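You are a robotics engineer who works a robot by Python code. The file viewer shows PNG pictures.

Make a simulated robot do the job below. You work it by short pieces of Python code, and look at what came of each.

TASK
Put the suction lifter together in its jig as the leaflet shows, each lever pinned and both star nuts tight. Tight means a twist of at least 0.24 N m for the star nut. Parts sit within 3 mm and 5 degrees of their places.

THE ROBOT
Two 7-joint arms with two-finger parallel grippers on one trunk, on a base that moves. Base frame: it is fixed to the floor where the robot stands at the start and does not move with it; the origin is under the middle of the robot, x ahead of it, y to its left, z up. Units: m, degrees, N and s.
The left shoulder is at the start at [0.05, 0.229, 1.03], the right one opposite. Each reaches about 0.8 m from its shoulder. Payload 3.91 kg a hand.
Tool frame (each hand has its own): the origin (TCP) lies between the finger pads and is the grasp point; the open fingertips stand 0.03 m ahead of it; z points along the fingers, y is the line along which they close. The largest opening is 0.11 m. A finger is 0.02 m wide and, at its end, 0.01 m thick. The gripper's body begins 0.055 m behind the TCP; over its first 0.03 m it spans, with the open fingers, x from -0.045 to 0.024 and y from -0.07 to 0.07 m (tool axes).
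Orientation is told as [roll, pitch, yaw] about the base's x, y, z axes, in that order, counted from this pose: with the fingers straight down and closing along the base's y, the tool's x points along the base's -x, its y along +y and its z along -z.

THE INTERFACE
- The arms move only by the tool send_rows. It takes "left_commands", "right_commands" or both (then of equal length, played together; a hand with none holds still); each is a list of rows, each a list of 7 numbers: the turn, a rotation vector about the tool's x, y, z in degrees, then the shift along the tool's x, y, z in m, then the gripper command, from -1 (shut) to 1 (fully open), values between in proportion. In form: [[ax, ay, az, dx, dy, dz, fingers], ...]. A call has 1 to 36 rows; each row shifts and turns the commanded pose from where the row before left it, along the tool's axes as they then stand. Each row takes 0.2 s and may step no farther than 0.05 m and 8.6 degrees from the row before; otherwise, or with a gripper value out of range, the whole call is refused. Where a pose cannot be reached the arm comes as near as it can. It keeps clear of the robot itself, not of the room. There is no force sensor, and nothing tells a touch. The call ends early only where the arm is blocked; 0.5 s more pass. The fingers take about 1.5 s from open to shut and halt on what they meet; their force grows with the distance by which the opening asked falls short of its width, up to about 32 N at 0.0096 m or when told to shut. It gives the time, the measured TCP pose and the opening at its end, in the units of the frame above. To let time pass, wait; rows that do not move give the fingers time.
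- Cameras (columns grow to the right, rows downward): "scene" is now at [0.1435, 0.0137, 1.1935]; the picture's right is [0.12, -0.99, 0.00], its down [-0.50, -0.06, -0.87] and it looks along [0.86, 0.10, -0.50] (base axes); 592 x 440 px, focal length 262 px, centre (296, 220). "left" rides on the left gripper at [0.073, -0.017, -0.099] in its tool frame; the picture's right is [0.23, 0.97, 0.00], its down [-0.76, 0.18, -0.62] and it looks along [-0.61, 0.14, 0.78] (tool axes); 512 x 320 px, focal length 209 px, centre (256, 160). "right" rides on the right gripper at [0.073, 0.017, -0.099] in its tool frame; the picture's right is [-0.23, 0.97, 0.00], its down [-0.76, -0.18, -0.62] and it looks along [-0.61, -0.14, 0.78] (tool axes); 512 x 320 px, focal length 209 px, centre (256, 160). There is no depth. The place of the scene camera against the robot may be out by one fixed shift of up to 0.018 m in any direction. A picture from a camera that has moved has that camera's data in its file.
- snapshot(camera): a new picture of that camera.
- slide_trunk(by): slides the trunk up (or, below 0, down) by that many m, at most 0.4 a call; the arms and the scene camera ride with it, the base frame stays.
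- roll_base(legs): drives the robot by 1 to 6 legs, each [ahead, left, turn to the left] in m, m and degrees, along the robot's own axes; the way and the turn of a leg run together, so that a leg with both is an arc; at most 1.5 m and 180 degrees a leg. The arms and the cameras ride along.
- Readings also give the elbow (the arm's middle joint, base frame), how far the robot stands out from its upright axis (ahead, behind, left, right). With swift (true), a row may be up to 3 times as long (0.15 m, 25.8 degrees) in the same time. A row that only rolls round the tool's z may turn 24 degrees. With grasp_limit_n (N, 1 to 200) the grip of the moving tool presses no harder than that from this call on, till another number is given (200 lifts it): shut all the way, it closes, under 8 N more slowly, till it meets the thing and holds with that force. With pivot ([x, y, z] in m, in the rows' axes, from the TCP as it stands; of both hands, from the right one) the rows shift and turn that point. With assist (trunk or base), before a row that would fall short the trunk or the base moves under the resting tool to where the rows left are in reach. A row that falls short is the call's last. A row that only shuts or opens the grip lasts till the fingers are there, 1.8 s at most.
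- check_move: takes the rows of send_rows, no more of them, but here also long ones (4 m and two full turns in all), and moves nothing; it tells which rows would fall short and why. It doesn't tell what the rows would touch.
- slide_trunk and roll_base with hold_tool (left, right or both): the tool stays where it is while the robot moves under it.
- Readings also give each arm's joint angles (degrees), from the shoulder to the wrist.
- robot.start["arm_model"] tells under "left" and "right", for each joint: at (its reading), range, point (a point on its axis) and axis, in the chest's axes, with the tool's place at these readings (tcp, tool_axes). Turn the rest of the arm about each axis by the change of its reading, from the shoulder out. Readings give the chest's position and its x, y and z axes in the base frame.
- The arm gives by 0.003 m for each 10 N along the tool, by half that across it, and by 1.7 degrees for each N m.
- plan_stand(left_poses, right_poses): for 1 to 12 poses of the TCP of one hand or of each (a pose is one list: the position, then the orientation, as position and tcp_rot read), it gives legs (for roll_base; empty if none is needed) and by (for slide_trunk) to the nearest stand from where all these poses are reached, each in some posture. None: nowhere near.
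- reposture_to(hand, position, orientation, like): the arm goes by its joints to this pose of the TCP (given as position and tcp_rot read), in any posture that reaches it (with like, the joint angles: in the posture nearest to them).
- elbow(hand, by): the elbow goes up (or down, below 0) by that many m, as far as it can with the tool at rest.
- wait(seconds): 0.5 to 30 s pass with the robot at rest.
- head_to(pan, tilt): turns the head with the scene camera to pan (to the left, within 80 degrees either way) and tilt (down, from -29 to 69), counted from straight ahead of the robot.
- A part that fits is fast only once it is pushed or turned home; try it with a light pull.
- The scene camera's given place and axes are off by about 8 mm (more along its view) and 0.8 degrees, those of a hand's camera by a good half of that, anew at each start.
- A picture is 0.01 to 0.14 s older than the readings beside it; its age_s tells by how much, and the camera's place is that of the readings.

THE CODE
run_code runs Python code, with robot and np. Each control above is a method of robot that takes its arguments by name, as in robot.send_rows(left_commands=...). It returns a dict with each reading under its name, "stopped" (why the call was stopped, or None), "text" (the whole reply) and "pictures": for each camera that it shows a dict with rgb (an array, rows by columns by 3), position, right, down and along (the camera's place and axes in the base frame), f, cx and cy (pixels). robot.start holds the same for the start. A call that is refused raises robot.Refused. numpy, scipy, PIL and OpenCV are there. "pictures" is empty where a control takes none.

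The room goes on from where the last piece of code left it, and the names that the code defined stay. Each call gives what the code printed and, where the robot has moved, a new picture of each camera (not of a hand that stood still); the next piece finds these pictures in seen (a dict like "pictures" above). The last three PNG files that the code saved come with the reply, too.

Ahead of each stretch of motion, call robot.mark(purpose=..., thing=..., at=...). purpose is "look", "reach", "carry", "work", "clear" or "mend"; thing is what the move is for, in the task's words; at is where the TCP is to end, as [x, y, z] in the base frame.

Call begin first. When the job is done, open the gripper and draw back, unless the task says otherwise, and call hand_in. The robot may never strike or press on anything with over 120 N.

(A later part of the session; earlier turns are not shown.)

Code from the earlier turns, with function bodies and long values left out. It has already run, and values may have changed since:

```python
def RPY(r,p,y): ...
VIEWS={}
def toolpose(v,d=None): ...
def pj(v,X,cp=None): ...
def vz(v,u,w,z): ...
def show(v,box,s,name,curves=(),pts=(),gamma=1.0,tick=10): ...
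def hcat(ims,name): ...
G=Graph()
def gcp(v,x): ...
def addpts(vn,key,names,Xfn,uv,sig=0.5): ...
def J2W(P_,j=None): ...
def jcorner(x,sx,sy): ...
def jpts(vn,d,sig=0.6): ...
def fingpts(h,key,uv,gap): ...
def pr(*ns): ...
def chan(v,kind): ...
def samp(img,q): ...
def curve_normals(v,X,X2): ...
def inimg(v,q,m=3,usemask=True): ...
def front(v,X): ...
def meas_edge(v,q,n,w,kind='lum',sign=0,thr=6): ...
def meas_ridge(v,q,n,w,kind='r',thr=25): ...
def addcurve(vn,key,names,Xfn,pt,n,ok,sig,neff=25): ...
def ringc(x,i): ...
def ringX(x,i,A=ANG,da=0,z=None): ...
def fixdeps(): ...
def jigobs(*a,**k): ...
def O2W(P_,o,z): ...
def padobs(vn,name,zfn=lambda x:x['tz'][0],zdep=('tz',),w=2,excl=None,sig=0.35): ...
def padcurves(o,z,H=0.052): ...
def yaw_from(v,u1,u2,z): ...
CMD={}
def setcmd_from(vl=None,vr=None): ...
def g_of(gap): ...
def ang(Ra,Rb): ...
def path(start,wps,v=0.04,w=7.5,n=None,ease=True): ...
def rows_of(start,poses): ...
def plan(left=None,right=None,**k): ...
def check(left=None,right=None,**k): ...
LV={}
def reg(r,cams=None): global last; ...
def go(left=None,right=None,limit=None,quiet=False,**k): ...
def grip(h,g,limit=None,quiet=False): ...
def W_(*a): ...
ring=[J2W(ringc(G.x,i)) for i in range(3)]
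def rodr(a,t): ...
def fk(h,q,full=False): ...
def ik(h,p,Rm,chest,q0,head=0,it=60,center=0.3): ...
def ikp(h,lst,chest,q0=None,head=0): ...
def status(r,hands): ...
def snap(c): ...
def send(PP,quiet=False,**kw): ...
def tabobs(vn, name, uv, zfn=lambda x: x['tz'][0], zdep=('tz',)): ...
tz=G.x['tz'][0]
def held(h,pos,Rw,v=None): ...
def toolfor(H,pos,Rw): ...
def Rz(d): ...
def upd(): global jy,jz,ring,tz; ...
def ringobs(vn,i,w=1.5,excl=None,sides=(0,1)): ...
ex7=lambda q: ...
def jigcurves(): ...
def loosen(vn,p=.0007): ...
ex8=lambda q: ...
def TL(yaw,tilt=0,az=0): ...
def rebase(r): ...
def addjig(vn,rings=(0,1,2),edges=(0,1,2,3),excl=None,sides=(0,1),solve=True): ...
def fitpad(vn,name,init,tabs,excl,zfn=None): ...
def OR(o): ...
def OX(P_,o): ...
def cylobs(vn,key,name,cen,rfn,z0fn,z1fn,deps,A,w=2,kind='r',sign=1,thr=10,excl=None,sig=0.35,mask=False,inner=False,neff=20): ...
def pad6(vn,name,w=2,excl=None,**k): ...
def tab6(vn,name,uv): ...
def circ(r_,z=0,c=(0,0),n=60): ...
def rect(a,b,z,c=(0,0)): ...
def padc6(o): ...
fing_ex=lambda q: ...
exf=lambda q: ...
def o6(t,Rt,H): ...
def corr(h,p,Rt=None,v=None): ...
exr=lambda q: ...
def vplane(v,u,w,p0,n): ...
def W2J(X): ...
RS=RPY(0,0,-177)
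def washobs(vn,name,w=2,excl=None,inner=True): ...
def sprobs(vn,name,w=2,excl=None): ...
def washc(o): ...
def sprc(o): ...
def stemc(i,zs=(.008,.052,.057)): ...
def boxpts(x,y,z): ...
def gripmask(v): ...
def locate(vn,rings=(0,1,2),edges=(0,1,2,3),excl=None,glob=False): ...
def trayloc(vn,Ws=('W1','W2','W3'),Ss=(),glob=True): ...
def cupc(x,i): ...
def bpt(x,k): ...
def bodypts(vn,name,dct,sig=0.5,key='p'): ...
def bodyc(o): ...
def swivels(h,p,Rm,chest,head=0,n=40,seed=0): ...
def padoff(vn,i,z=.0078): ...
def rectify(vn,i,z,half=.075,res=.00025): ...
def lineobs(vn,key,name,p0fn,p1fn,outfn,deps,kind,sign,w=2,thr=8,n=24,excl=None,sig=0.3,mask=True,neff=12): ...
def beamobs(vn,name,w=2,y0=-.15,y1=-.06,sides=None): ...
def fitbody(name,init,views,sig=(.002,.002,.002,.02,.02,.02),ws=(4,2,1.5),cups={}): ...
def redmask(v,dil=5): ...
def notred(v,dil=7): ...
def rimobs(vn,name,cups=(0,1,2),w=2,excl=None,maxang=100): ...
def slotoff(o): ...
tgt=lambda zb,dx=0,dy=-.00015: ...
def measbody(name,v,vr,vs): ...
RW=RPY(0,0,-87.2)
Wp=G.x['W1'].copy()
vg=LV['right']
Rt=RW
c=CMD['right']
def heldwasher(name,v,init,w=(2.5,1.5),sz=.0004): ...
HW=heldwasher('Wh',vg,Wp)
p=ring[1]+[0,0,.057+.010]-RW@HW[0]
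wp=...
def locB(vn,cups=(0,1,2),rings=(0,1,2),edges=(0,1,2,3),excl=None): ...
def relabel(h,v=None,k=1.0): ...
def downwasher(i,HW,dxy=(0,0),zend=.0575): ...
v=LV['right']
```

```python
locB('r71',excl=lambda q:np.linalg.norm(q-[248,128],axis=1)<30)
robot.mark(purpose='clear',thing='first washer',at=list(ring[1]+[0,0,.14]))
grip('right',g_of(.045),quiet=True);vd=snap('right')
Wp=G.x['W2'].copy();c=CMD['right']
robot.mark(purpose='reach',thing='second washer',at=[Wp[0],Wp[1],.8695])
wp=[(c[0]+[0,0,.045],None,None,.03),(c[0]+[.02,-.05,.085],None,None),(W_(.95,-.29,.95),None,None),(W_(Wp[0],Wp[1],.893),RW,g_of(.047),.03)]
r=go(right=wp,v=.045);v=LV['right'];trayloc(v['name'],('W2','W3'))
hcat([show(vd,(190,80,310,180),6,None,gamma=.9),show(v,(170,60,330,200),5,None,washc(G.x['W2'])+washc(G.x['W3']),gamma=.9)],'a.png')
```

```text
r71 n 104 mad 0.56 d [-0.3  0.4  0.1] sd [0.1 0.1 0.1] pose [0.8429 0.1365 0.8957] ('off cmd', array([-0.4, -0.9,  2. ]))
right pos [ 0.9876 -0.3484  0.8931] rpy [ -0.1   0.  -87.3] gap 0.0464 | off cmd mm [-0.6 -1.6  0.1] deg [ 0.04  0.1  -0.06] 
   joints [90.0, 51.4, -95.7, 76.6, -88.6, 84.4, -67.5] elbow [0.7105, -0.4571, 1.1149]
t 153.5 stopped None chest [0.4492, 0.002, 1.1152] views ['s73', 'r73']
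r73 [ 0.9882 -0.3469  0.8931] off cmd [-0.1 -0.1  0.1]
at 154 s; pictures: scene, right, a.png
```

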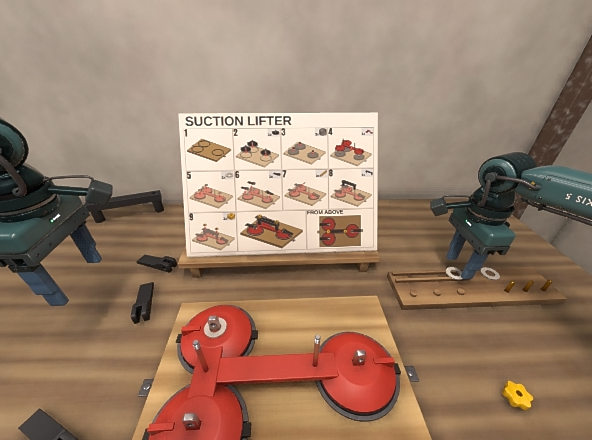

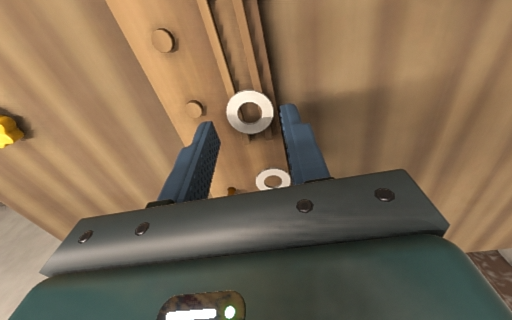

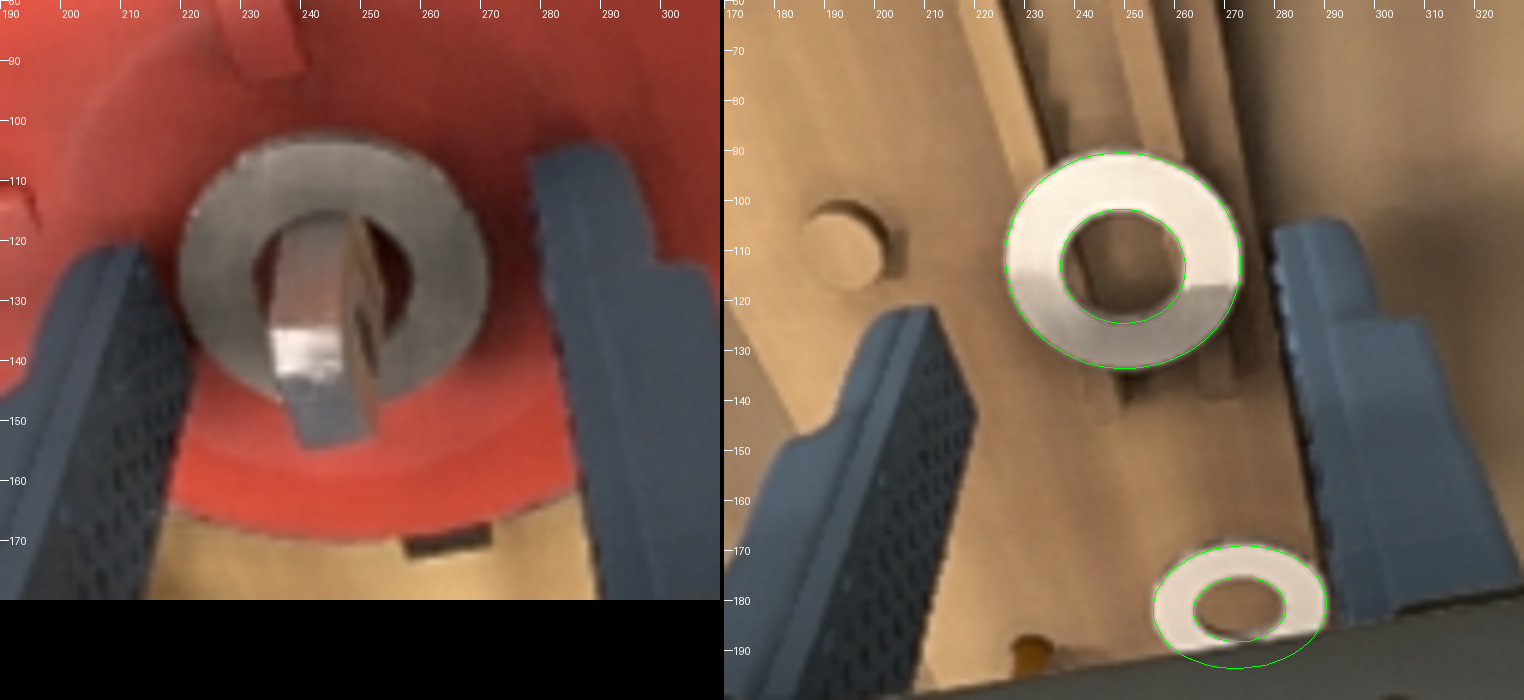

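```python
Wp=G.x['W2'].copy()
p,Rt=corr('right',[Wp[0],Wp[1],.870],RW)
go(right=[(p,Rt,g_of(.046))],v=.02,quiet=True)
r=grip('right',-1,limit=20);vg=LV['right']
HW=heldwasher('Wh',vg,Wp)
p=ring[0]+[0,0,.057+.010]-RW@HW[0];c=CMD['right']
wp=[(c[0]+[0,0,.035],None,None,.02),(W_(.90,-.23,.975),None,None),(W_(.755,.04,.982),None,None),(p+[.004,-.012,.03],RW,None),(p,RW,None,.02)]
check(right=wp+[(p-[0,0,.032],None,None)])
robot.mark(purpose='carry',thing='second washer',at=list(ring[0]+[0,0,.06]))
r=go(right=wp,v=.035);v=LV['right']
locB(v['name'],excl=lambda q:np.linalg.norm(q-[248,128],axis=1)<30)
oo=o6(*toolpose(v),HW);print((W2J(oo[:3])-ringc(G.x,0))*1000)
hcat([show(vg,(210,90,290,165),9,None,washc(G.x['Wh']),gamma=.9),show(v,(210,90,290,165),9,None,washc(oo)+stemc(0,(.027,.052,.057)),gamma=.9)],'a.png')
```

```text
right pos [ 0.9874 -0.3485  0.8706] rpy [ -0.1  -0.  -87.3] gap 0.0335 | off cmd mm [-1.  -1.8  0.7] deg [ 0.04  0.22 -0.18] 
   joints [87.5, 51.0, -96.2, 76.0, -89.5, 81.8, -67.6] elbow [0.7104, -0.4546, 1.1025]
t 155.5 stopped None chest [0.4492, 0.002, 1.1152] views ['s75', 'r75']
Wh in hand [ 0.44 -0.33 25.74] tilt [ 0.7 -0.6] sd [0.1  0.2  0.36]
20 rows: every row is in reach
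right pos [0.7082 0.1289 0.9288] rpy [ -0.1  -0.  -87.4] gap 0.0337 | off cmd mm [-0.9 -0.9 -0.2] deg [-0.02  0.11 -0.18] 
   joints [98.3, -9.6, -94.4, 102.8, -83.2, 82.6, 18.9] elbow [0.7993, -0.1554, 1.158]
t 160.0 stopped None chest [0.4505, 0.0008, 1.1133] views ['s76', 'r76']
r76 n 70 mad 0.30 d [-0.3 -0.1  0.5] sd [0.1 0.1 0.1] pose [0.7079 0.1288 0.9293] ('off cmd', array([-1.1, -1. ,  0.3]))
[-1.175  -0.9817 67.2897]
at 160 s; pictures: scene, right, a.png
```

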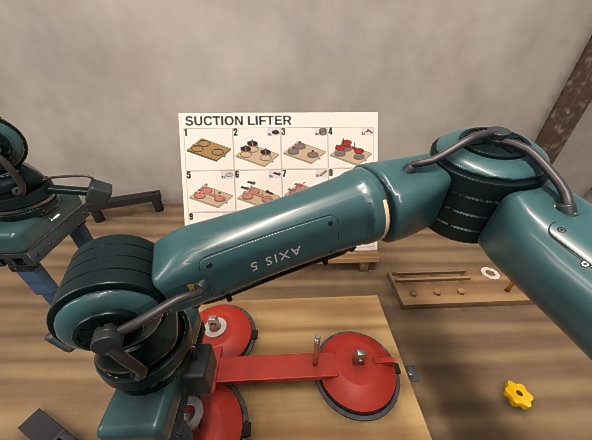

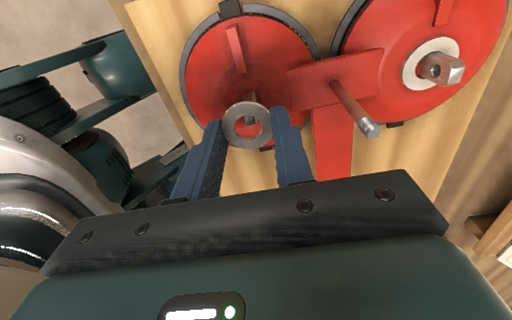

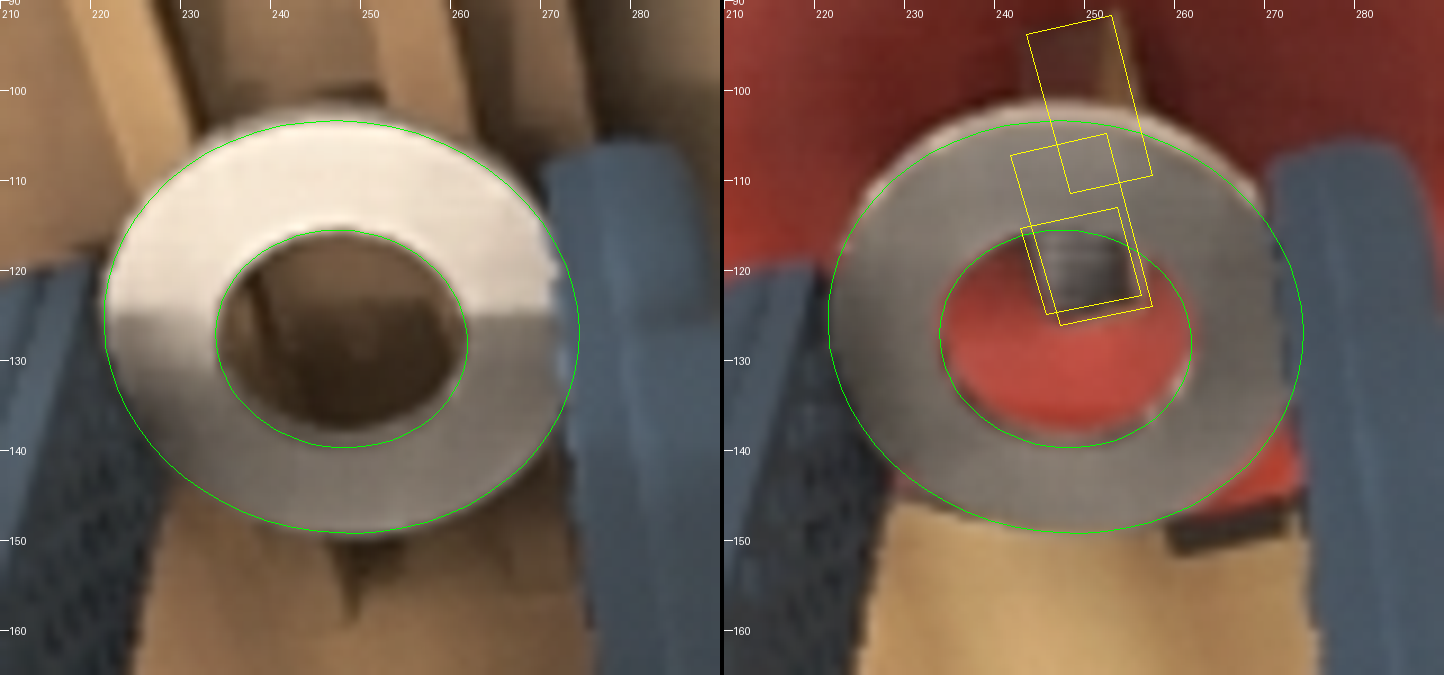

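```python
r=downwasher(0,HW,(.0001,.0001),.0603);v=LV['right']
show(v,(190,80,310,180),9,'a.png',washc(o6(*toolpose(v),HW)),gamma=.9)
```

```text
right pos [0.7102 0.1303 0.8952] rpy [ -0.1  -0.  -87.3] gap 0.0337 | off cmd mm [-0.2 -0.6 -1.1] deg [-0.02  0.07 -0.13] 
   joints [95.4, -10.3, -98.5, 102.0, -86.7, 79.7, 19.0] elbow [0.801, -0.15, 1.1369]
t 161.9 stopped None chest [0.4505, 0.0009, 1.1133] views ['s77', 'r77']
at 162 s; pictures: scene, right, a.png
```

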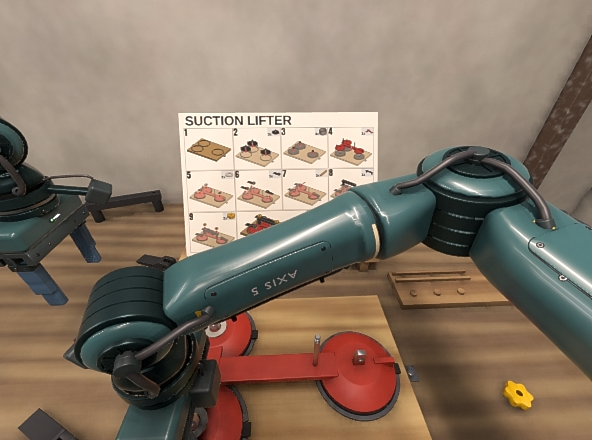

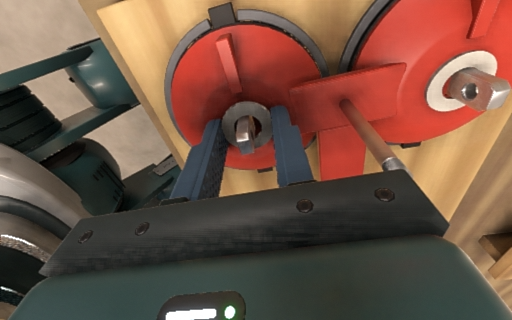

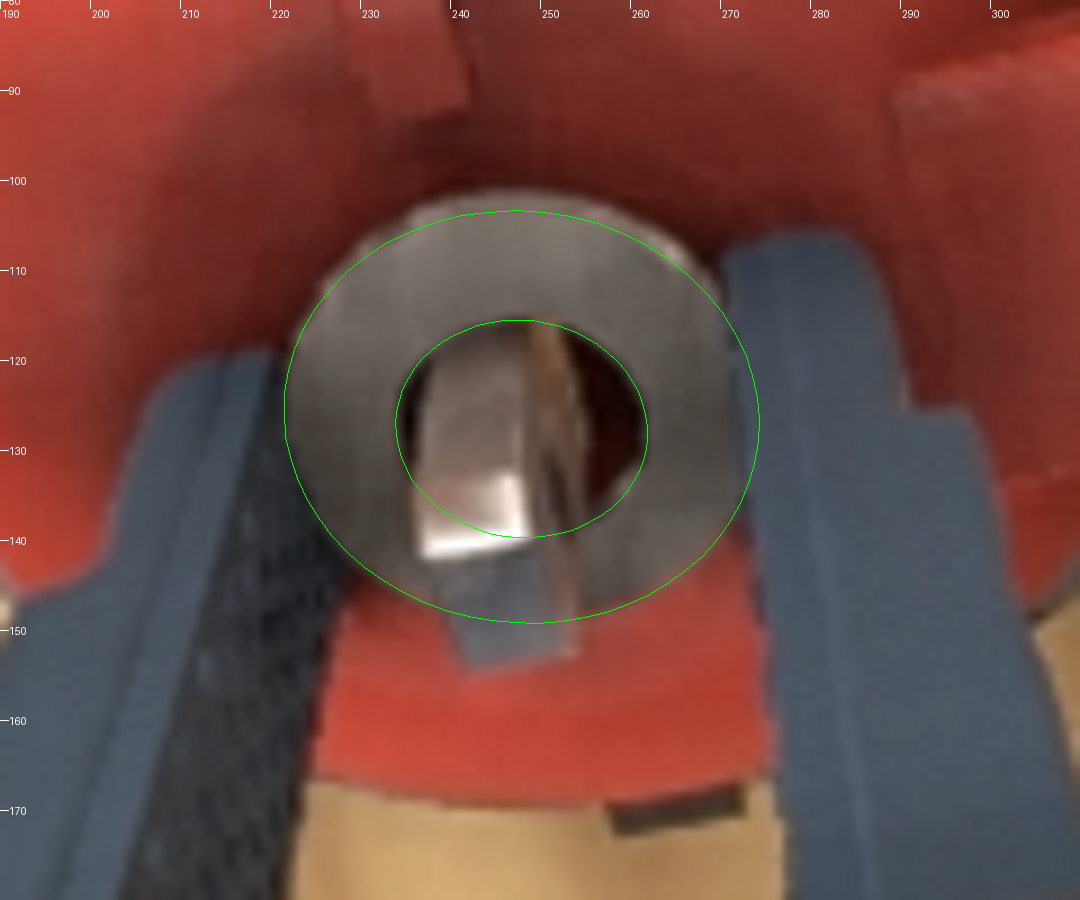

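```python
locB('r77',excl=lambda q:np.linalg.norm(q-[248,128],axis=1)<30)
robot.mark(purpose='clear',thing='second washer',at=list(ring[0]+[0,0,.14]))
grip('right',g_of(.046),quiet=True);vd=snap('right')
Wp=G.x['W3'].copy();c=CMD['right']
robot.mark(purpose='reach',thing='third washer',at=[Wp[0],Wp[1],.8655])
wp=[(c[0]+[0,0,.045],None,None,.03),(c[0]+[.015,-.045,.087],None,None),(W_(.83,-.14,.98),RPY(0,0,-120),None),(W_(.975,-.39,.935),RPY(0,0,-172),None),(W_(Wp[0],Wp[1],.885),RS,g_of(.047),.03)]
r=go(right=wp,v=.045);v=LV['right'];trayloc(v['name'],('W3',))
hcat([show(vd,(190,80,310,180),6,None,gamma=.9),show(v,(170,60,330,200),5,None,washc(G.x['W3']),gamma=.9)],'a.png');pr('W3','trz')
```

```text
r77 n 71 mad 0.29 d [-0.3 -0.3  0.9] sd [0.1 0.1 0.1] pose [0.7099 0.13   0.8961] ('off cmd', array([-0.4, -0.9, -0.2]))
right pos [ 0.9968 -0.4338  0.887 ] rpy [  -0.1   -0.  -176.8] gap 0.0458 | off cmd mm [ 1.1 -2.   2. ] deg [0.12 0.05 0.16] 
   joints [90.3, 54.0, -98.3, 64.3, -86.3, 82.9, 7.0] elbow [0.6988, -0.4629, 1.1125]
t 166.8 stopped None chest [0.4493, 0.0012, 1.1141] views ['s79', 'r79']
r79 [ 0.9962 -0.434   0.8867] off cmd [ 0.5 -2.1  1.7]
W3 [ 0.9957 -0.4319  0.837   0.0018 -0.003  -0.    ] +- [0.0002 0.0002 0.0004 0.0031 0.0037 0.0001]
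trz [0.8347] +- [0.0004]
at 167 s; pictures: scene, right, a.png
```

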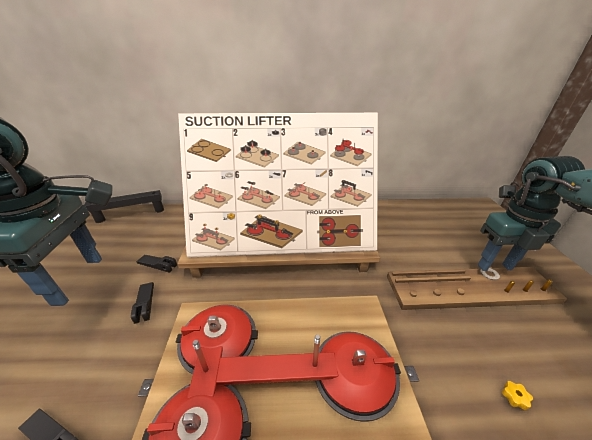

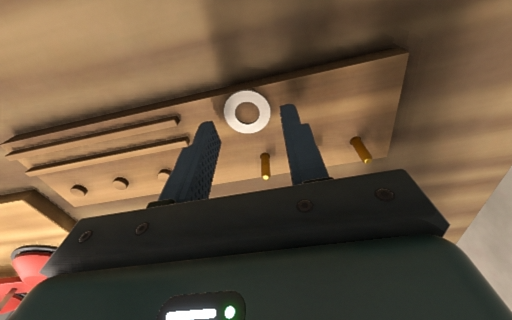

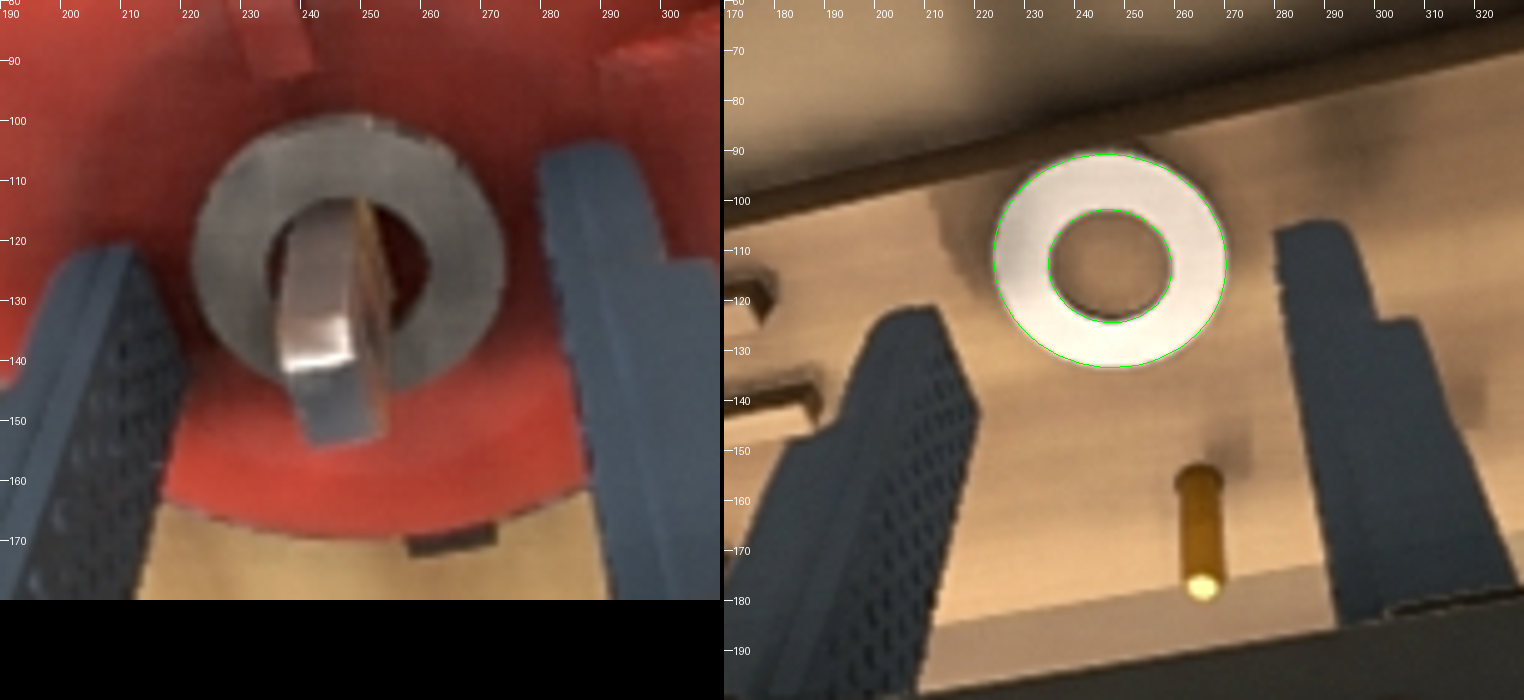

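```python
CMD['right'][0]=CMD['right'][0]+[-.0003,-.001,.0004]
def go(left=None,right=None,limit=None,quiet=False,settle=0,**k):
    PP=plan(left,right,**k)
    for h in PP: PP[h]+=[PP[h][-1]]*settle
    return send(PP,quiet,**({'grasp_limit_n':limit} if limit else {}))
Wp=G.x['W3'].copy()
r=go(right=[(W_(Wp[0],Wp[1],.869),RS,g_of(.045),.012),(W_(Wp[0],Wp[1],.8643),RS,None,.004)],settle=1)
v=LV['right'];trayloc(v['name'],('W3',),glob=False)
show(v,(190,80,310,180),8,'a.png',washc(G.x['W3']),gamma=.9)
```

```text
right pos [ 0.9956 -0.4316  0.866 ] rpy [  -0.1    0.  -176.8] gap 0.0458 | off cmd mm [-0.1  0.3  1.7] deg [ 0.06 -0.04  0.22] 
   joints [88.0, 53.5, -98.5, 63.9, -86.6, 80.4, 7.1] elbow [0.7032, -0.4618, 1.1055]
t 168.1 stopped None chest [0.4493, 0.0014, 1.1141] views ['s80', 'r80']
r80 [ 0.9962 -0.432   0.8656] off cmd [ 0.5 -0.1  1.3]
at 168 s; pictures: scene, right, a.png
```

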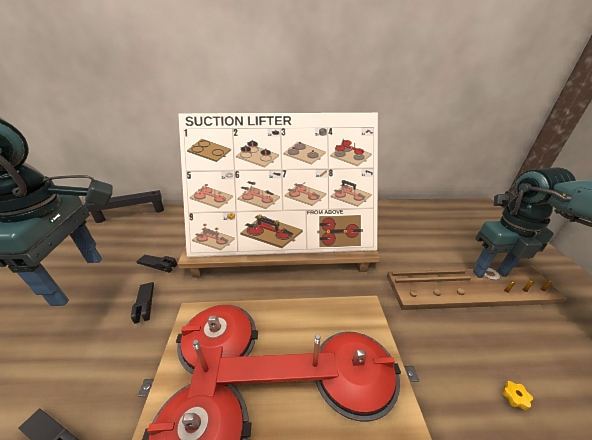

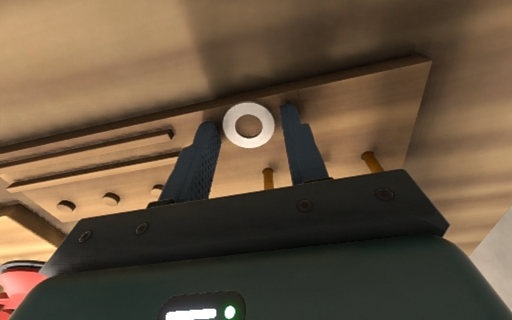

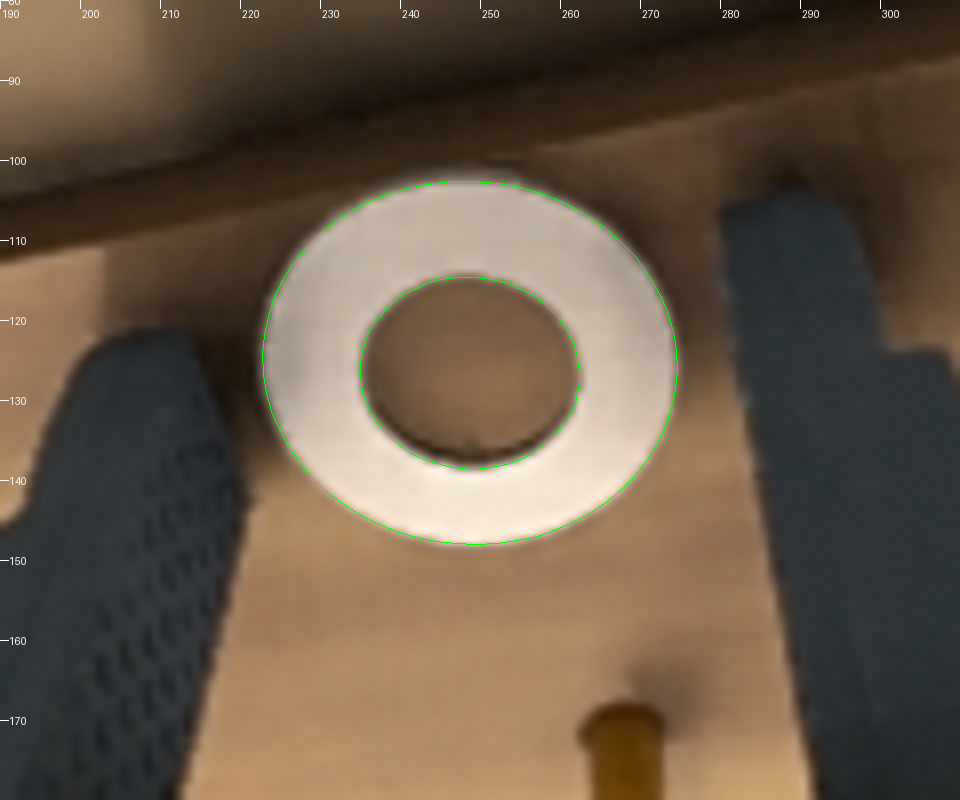

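```python
r=grip('right',-1,limit=20);vg=LV['right']
HW=heldwasher('Wh',vg,G.x['W3'].copy())
c=CMD['right']
robot.mark(purpose='carry',thing='third washer',at=list(ring[2]+[0,0,.062]))
r=go(right=[(c[0]+[0,0,.012],None,None,.006),(c[0]+[-.002,.003,.04],None,None,.015)]);v=LV['right']
hcat([show(vg,(210,90,290,165),9,None,washc(G.x['Wh']),gamma=.9),show(v,(210,90,290,165),9,None,washc(o6(*toolpose(v),HW)),gamma=.9)],'a.png')
```

```text
right pos [ 0.9957 -0.4314  0.866 ] rpy [  -0.1    0.1 -176.8] gap 0.0352 | off cmd mm [-0.   0.5  1.7] deg [ 0.06 -0.06  0.22] 
   joints [88.0, 53.5, -98.5, 63.9, -86.6, 80.4, 7.1] elbow [0.7032, -0.4618, 1.1055]
t 169.1 stopped None chest [0.4493, 0.0015, 1.1141] views ['s81', 'r81']
Wh in hand [-0.67 -0.36 28.89] tilt [ 0.1 -0. ] sd [0.2  0.09 0.36]
right pos [ 0.9952 -0.4287  0.9043] rpy [  -0.     0.1 -176.8] gap 0.0351 | off cmd mm [ 1.5  0.2 -0. ] deg [ 0.01 -0.14  0.19] 
   joints [91.7, 54.5, -98.0, 66.0, -86.4, 84.3, 8.1] elbow [0.6974, -0.4705, 1.1232]
t 170.7 stopped None chest [0.4502, 0.0017, 1.1197] views ['s82', 'r82']
at 171 s; pictures: scene, right, a.png
```

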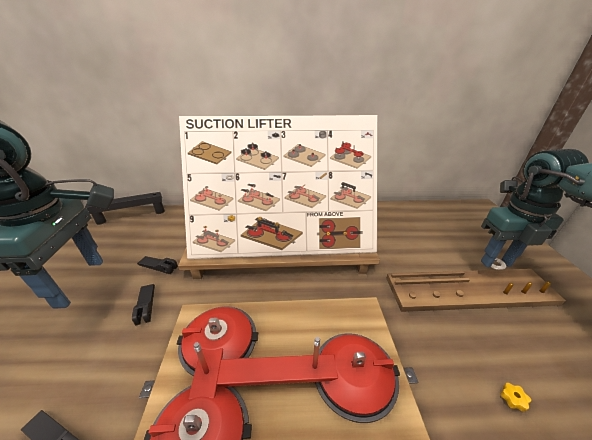

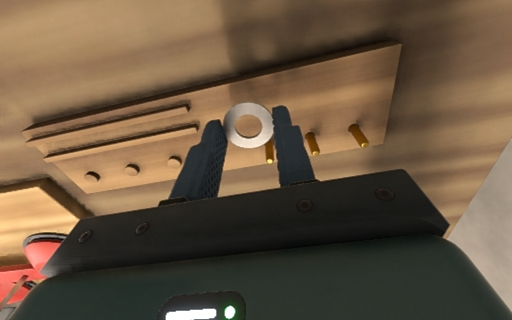

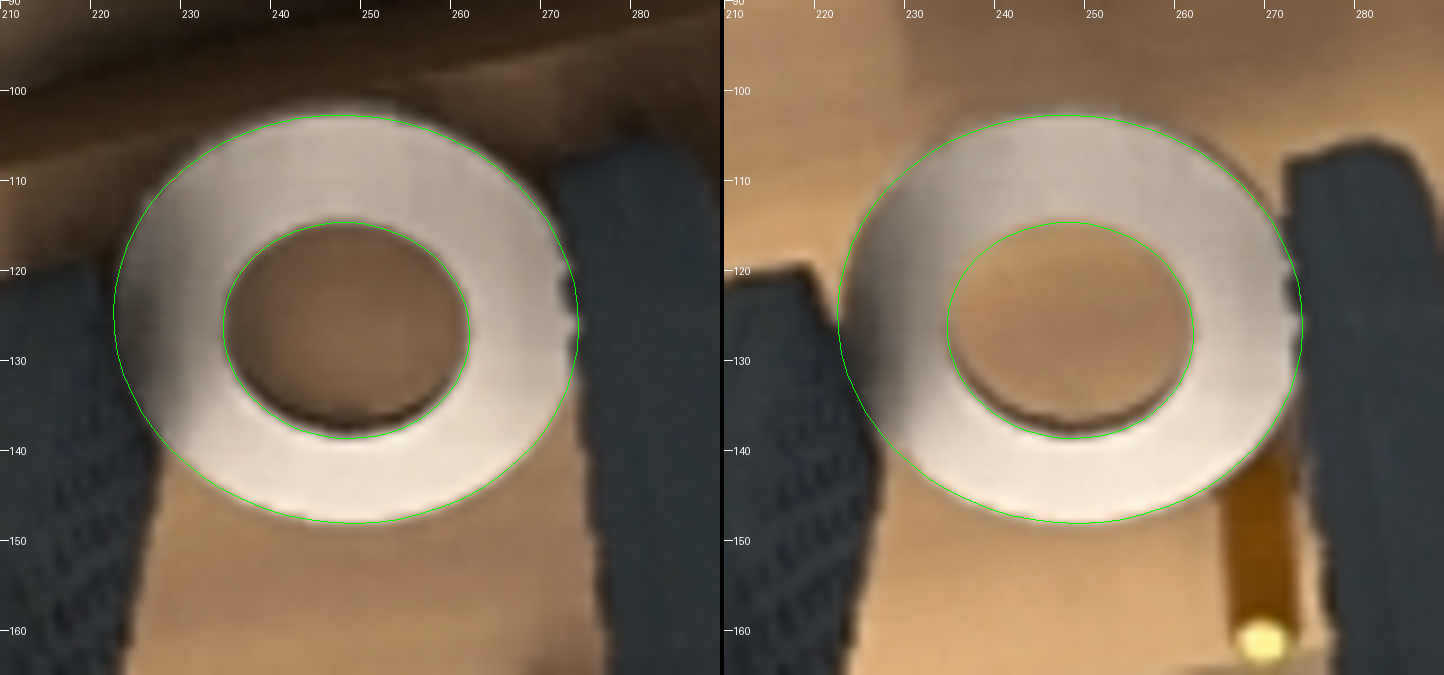

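```python
p=ring[2]+[0,0,.057+.010]-RS@HW[0]
wp=[(W_(.95,-.36,.945),None,None),(p+[.02,-.04,.022],RS,None),(p,RS,None,.018)]
r=go(right=wp,v=.03,settle=2);v=LV['right']
locB(v['name'],excl=lambda q:np.linalg.norm(q-[248,128],axis=1)<30)
oo=o6(*toolpose(v),HW);print((W2J(oo[:3])-ringc(G.x,2))*1000)
show(v,(200,70,300,165),10,'a.png',washc(oo)+stemc(2,(.027,.052,.057)),gamma=.9)
```

```text
right pos [ 0.7874 -0.0927  0.932 ] rpy [   0.    -0.  -176.8] gap 0.0351 | off cmd mm [-0.  -0.8 -0.1] deg [-0.05  0.01  0.19] 
   joints [97.4, 35.5, -95.4, 125.1, -85.7, 85.7, 86.0] elbow [0.7625, -0.3903, 1.1448]
t 174.5 stopped None chest [0.4503, 0.0007, 1.1107] views ['s83', 'r83']
r83 n 96 mad 0.40 d [0.1 0.2 0.1] sd [0.1 0.1 0.1] pose [ 0.7875 -0.0926  0.9321] ('off cmd', array([ 0. , -0.6, -0. ]))
[-0.0309 -0.588  66.9636]
at 175 s; pictures: scene, right, a.png
```

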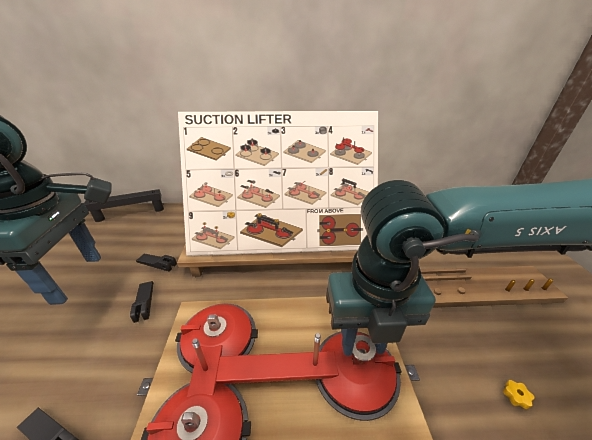

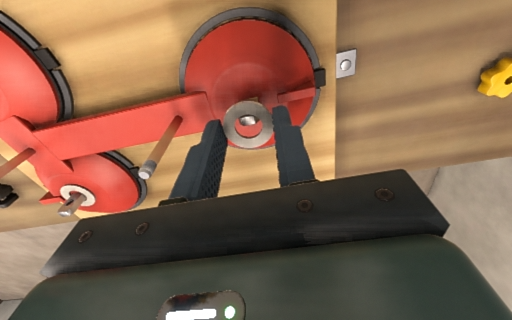

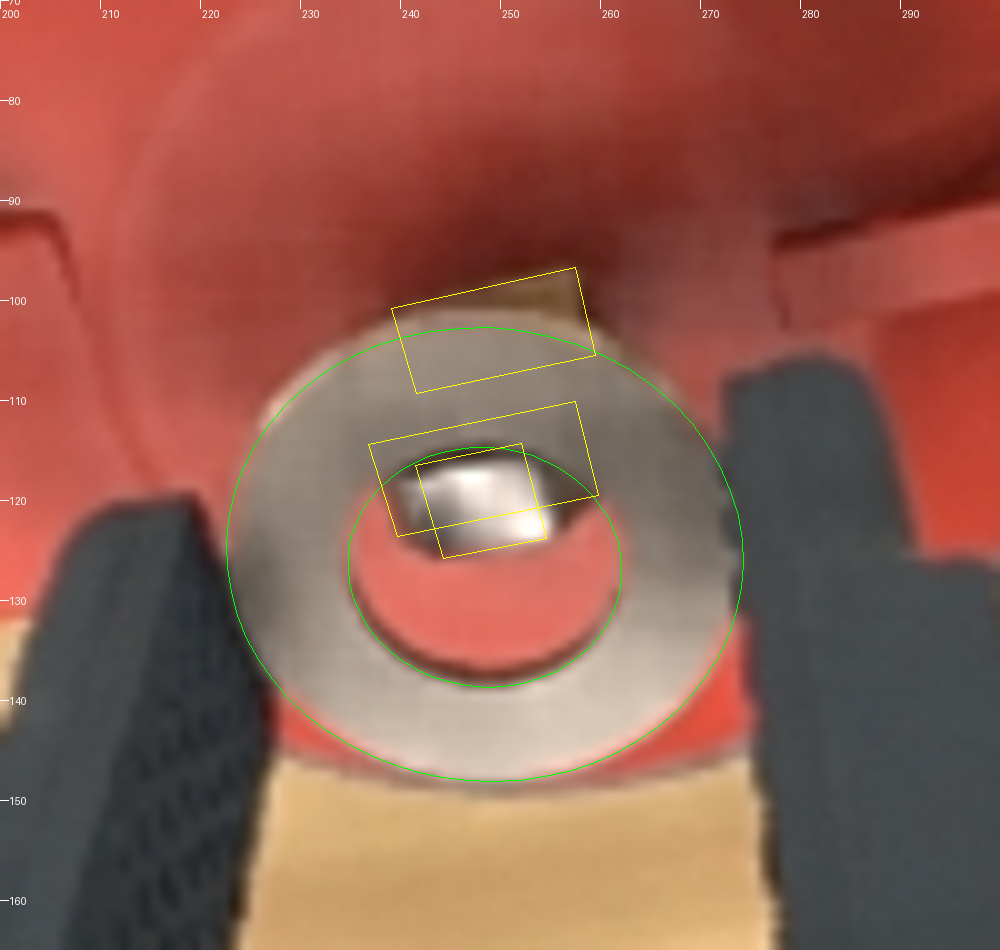

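```python
c=CMD['right'];d=np.array([0,.0003,0])
r=go(right=[(c[0]+d+[0,0,-.003],None,None,.003),(c[0]+d+[0,0,-.016],None,None,.005),(W_(*(c[0]+d)[:2],jz+.0632),None,None,.008)]);v=LV['right']
robot.mark(purpose='clear',thing='third washer',at=list(ring[2]+[0,0,.14]))
r=grip('right',g_of(.046));vd=LV['right']
hcat([show(v,(200,80,300,180),7,None,gamma=.9),show(vd,(200,80,300,180),7,None,gamma=.9)],'a.png')
```

```text
right pos [ 0.7873 -0.0918  0.8995] rpy [  -0.     0.  -176.9] gap 0.0351 | off cmd mm [-0.2 -0.1  0.1] deg [ 0.   -0.01  0.14] 
   joints [93.7, 35.2, -98.3, 124.9, -91.1, 83.2, 86.5] elbow [0.7672, -0.3902, 1.1266]
t 176.6 stopped None chest [0.4503, 0.0007, 1.1107] views ['s84', 'r84']
right pos [ 0.7873 -0.0918  0.8994] rpy [   0.     0.  -176.9] gap 0.0461 | off cmd mm [-0.2 -0.1  0. ] deg [-0.   -0.01  0.14] 
   joints [93.7, 35.2, -98.3, 124.9, -91.1, 83.2, 86.5] elbow [0.7639, -0.3925, 1.1247]
t 177.1 stopped None chest [0.4503, 0.0007, 1.1107] views ['s85', 'r85']
at 177 s; pictures: scene, right, a.png
```

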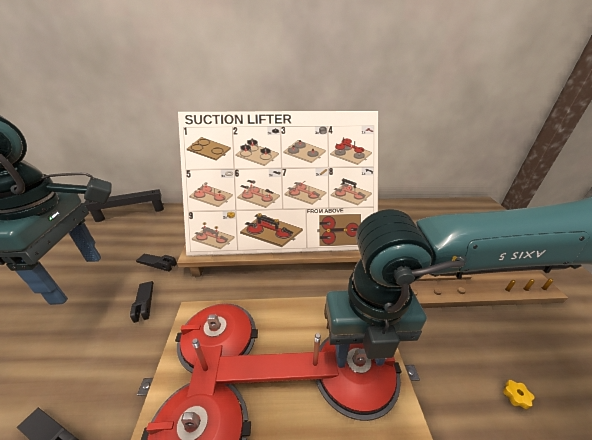

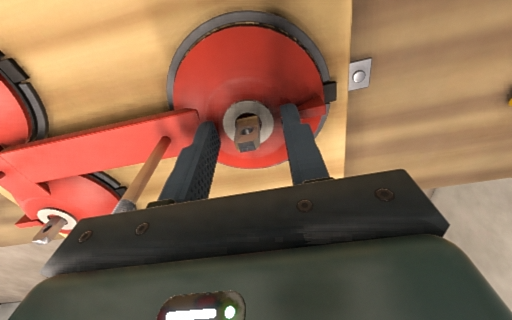

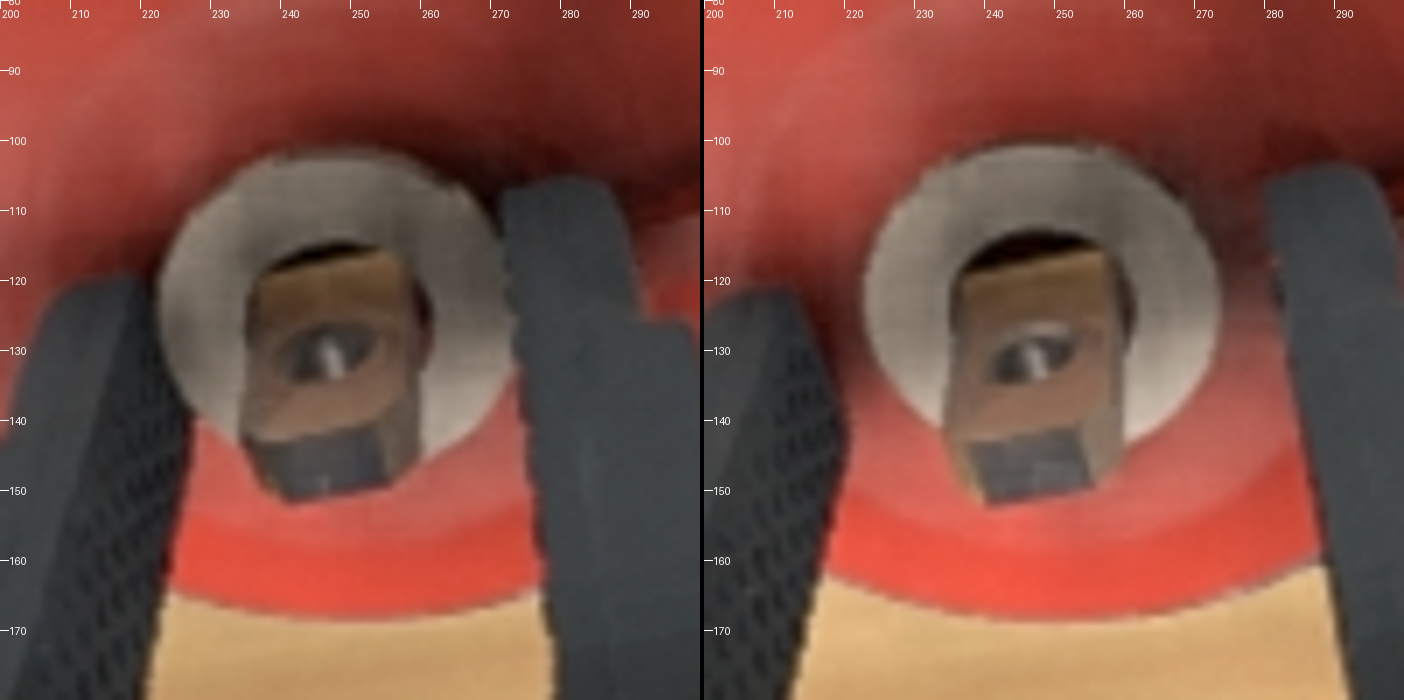

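```python
for vn in('r83','r85'): locB(vn,excl=lambda q:np.linalg.norm(q-[248,128],axis=1)<30)
loosen('l65',.0007);loosen('l66',.0007)
LN=['w','hz','top','yslot','ytop','yknee','zknee','ytail','ztail','sw','yfront']
G.var('levd',[.0125,.013,.025,.009,.014,.03,.011,.08,.005,.0046,-.013],.005)
def lpt(x,k,s_):
    w,hz,top,ys,yt,yk,zk,ye,ze,sw,yf=x['levd']
    return np.array({'tail':[s_*w,ye,ze],'tailb':[s_*w,ye,0],'knee':[s_*w,yk,zk],'top':[s_*w,yt,top],'slot':[s_*w,ys,top],'sin':[s_*sw,ys,top],'hole':[s_*w,0,hz]}[k])
def levpts(vn,name,lst,sig=.6):
    v=VIEWS[vn];ks=[]
    for k,uv in lst:
        if k[-1] in'+-': ks.append((k[:-1],1 if k[-1]=='+' else -1));continue
        ks.append((k,min((1,-1),key=lambda s_:np.linalg.norm(pj(v,OX(lpt(G.x,k,s_),G.x[name]))-uv))))
    addpts(vn,name+'p',[name,'levd'],lambda x:OX([lpt(x,*k) for k in ks],x[name]),[u for k,u in lst],sig)
def levinit(name,vn,head,tail):
    a=vz(VIEWS[vn],*head,tz+.025);b=vz(VIEWS[vn],*tail,tz+.005);d=(b-a)[:2];d/=np.linalg.norm(d)
    G.var(name,[*(a[:2]-d*.014),tz,0,0,np.arctan2(d[1],d[0])-np.pi/2],[.02,.02,.01,.002,.002,.3]);G.add(name+'z',[name,'tz'],lambda x:np.array([(x[name][2]-x['tz'][0])/.0002]));print(name,G.x[name])
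levinit('L1','r44',(83.7,125.2),(24.1,104.5));levinit('L2','r17',(82.5,92.7),(67.2,37.5))
levpts('r44','L1',[('tail',(18.9,93.6)),('tail',(29.3,115.4)),('tailb',(22.9,91.1)),('knee',(71.1,106.9)),('knee',(78.3,128)),('top',(80.4,115.1)),('top',(87.1,135.4)),('slot',(86.4,116.1)),('slot',(91.4,136.4)),('hole',(102.1,113.3))])
levpts('r45','L1',[('knee',(26,137.25)),('knee',(37.75,160.4)),('top',(36.6,148.5)),('top',(47.75,170.9)),('slot',(43.75,149.5)),('slot',(53.5,171.9)),('hole',(65.6,144.1))])
levpts('l65','L1',[('tail',(341,122.7)),('tail',(352.7,134.7)),('hole',(404.3,76.3)),('top',(398.7,88.3)),('top',(409,101.7))],.8)
levpts('r37','L2',[('knee',(41.1,19)),('knee',(23.7,35.7)),('top',(50.1,41.1)),('top',(33.4,55.7)),('slot',(56.3,46.4)),('slot',(40.1,61.9)),('hole',(76.6,53.7))])
levpts('r38','L2',[('knee',(16.3,21.4)),('top',(27.6,47.1)),('top',(10.3,63.3)),('slot',(34.7,53.1)),('slot',(18,69.9)),('hole',(58.3,60.3))])
levpts('r17','L2',[('tail',(76.1,31)),('tail',(58.3,44)),('tailb',(81.7,34)),('knee',(95,75.7)),('knee',(76.3,87.9)),('top',(92.1,86.9)),('top',(72.9,98.6)),('hole',(109,102.3))])
levpts('l65','L2',[('tail',(159.3,17.3)),('tail',(166.7,45.7)),('top',(225.7,14)),('top',(229,44)),('slot',(231,13.3)),('slot',(234.3,43.7)),('sin',(232.7,23.3)),('sin',(234.3,32.7))])
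G.solve();upd()
print({k:round(a*1000,1) for k,a in zip(LN,G.x['levd'])},(G.sd['levd']*1000).round(1));pr('L1','L2');G.report('L1p');G.report('L2p')
def ycirc(x_,r_,y=0,z=0):
    A=np.linspace(0,2*np.pi,40);return np.stack([A*0+x_,y+r_*np.cos(A),z+r_*np.sin(A)],1)
def levc(o,hr=.0045):
    w,hz,top,ys,yt,yk,zk,ye,ze,sw,yf=G.x['levd'];C=[]
    for s_ in(1,-1):
        C.append((OX([[s_*w,yf,0],[s_*w,ye,0],[s_*w,ye,ze],[s_*w,yk,zk],[s_*w,yt,top],[s_*w,yf,top],[s_*w,yf,0]],o),0));C.append((OX(ycirc(s_*w,hr,0,hz),o),2))
    C.append((OX([[sw,yf,top],[sw,ys,top],[-sw,ys,top],[-sw,yf,top]],o),1));C.append((OX([[w,ye,ze],[-w,ye,ze]],o),0));C.append((OX([[w,yt,top],[-w,yt,top]],o),0))
    return C
hcat([show('r45',(0,115,105,185),8,None,levc(G.x['L1']),gamma=.45),show('r38',(0,0,90,100),7,None,levc(G.x['L2']),gamma=.45)],'b.png')
show('l65',(60,0,280,80),7,'a.png',levc(G.x['L2']),gamma=.5)
hcat([show('s54',(210,245,270,280),12,None,gamma=.5),show('l1',(280,100,335,140),12,None,gamma=.5)],'c.png')
```

```text
r83 n 96 mad 0.40 d [0.  0.2 0.1] sd [0.1 0.1 0.1] pose [ 0.7875 -0.0926  0.9321] ('off cmd', array([ 0. , -0.6, -0. ]))
r85 n 69 mad 0.35 d [ 0.3 -0.8 -0.3] sd [0.1 0.1 0.1] pose [ 0.7876 -0.0925  0.8992] ('off cmd', array([ 0.1, -0.9, -0.3]))
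L1 [ 0.6979  0.2952  0.8196  0.      0.     -0.3671]
L2 [ 0.8947  0.2928  0.8196  0.      0.     -1.1889]
{'w': np.float64(12.4), 'hz': np.float64(11.1), 'top': np.float64(22.6), 'yslot': np.float64(9.0), 'ytop': np.float64(14.1), 'yknee': np.float64(29.8), 'zknee': np.float64(11.9), 'ytail': np.float64(83.0), 'ztail': np.float64(5.9), 'sw': np.float64(3.9), 'yfront': np.float64(-13.0)} [0.1 0.6 0.4 0.3 0.3 0.3 0.5 0.5 0.5 0.4 5. ]
L1 [ 0.6959  0.2979  0.8197 -0.      0.0006 -0.4115] +- [0.0004 0.0006 0.0004 0.0019 0.002  0.006 ]
L2 [ 0.8946  0.2961  0.8196  0.0002 -0.0007 -1.2368] +- [0.0003 0.0004 0.0004 0.002  0.0019 0.0042]
('r44', 'L1p') 20 rms 0.63 med -0.18
('r45', 'L1p') 14 rms 0.64 med 0.13
('l65', 'L1p') 10 rms 1.10 med 0.67
('r37', 'L2p') 14 rms 0.73 med -0.03
('r38', 'L2p') 12 rms 0.66 med -0.04
('r17', 'L2p') 16 rms 0.52 med 0.13
('l65', 'L2p') 16 rms 0.75 med -0.24
at 177 s; pictures: b.png, a.png, c.png
```

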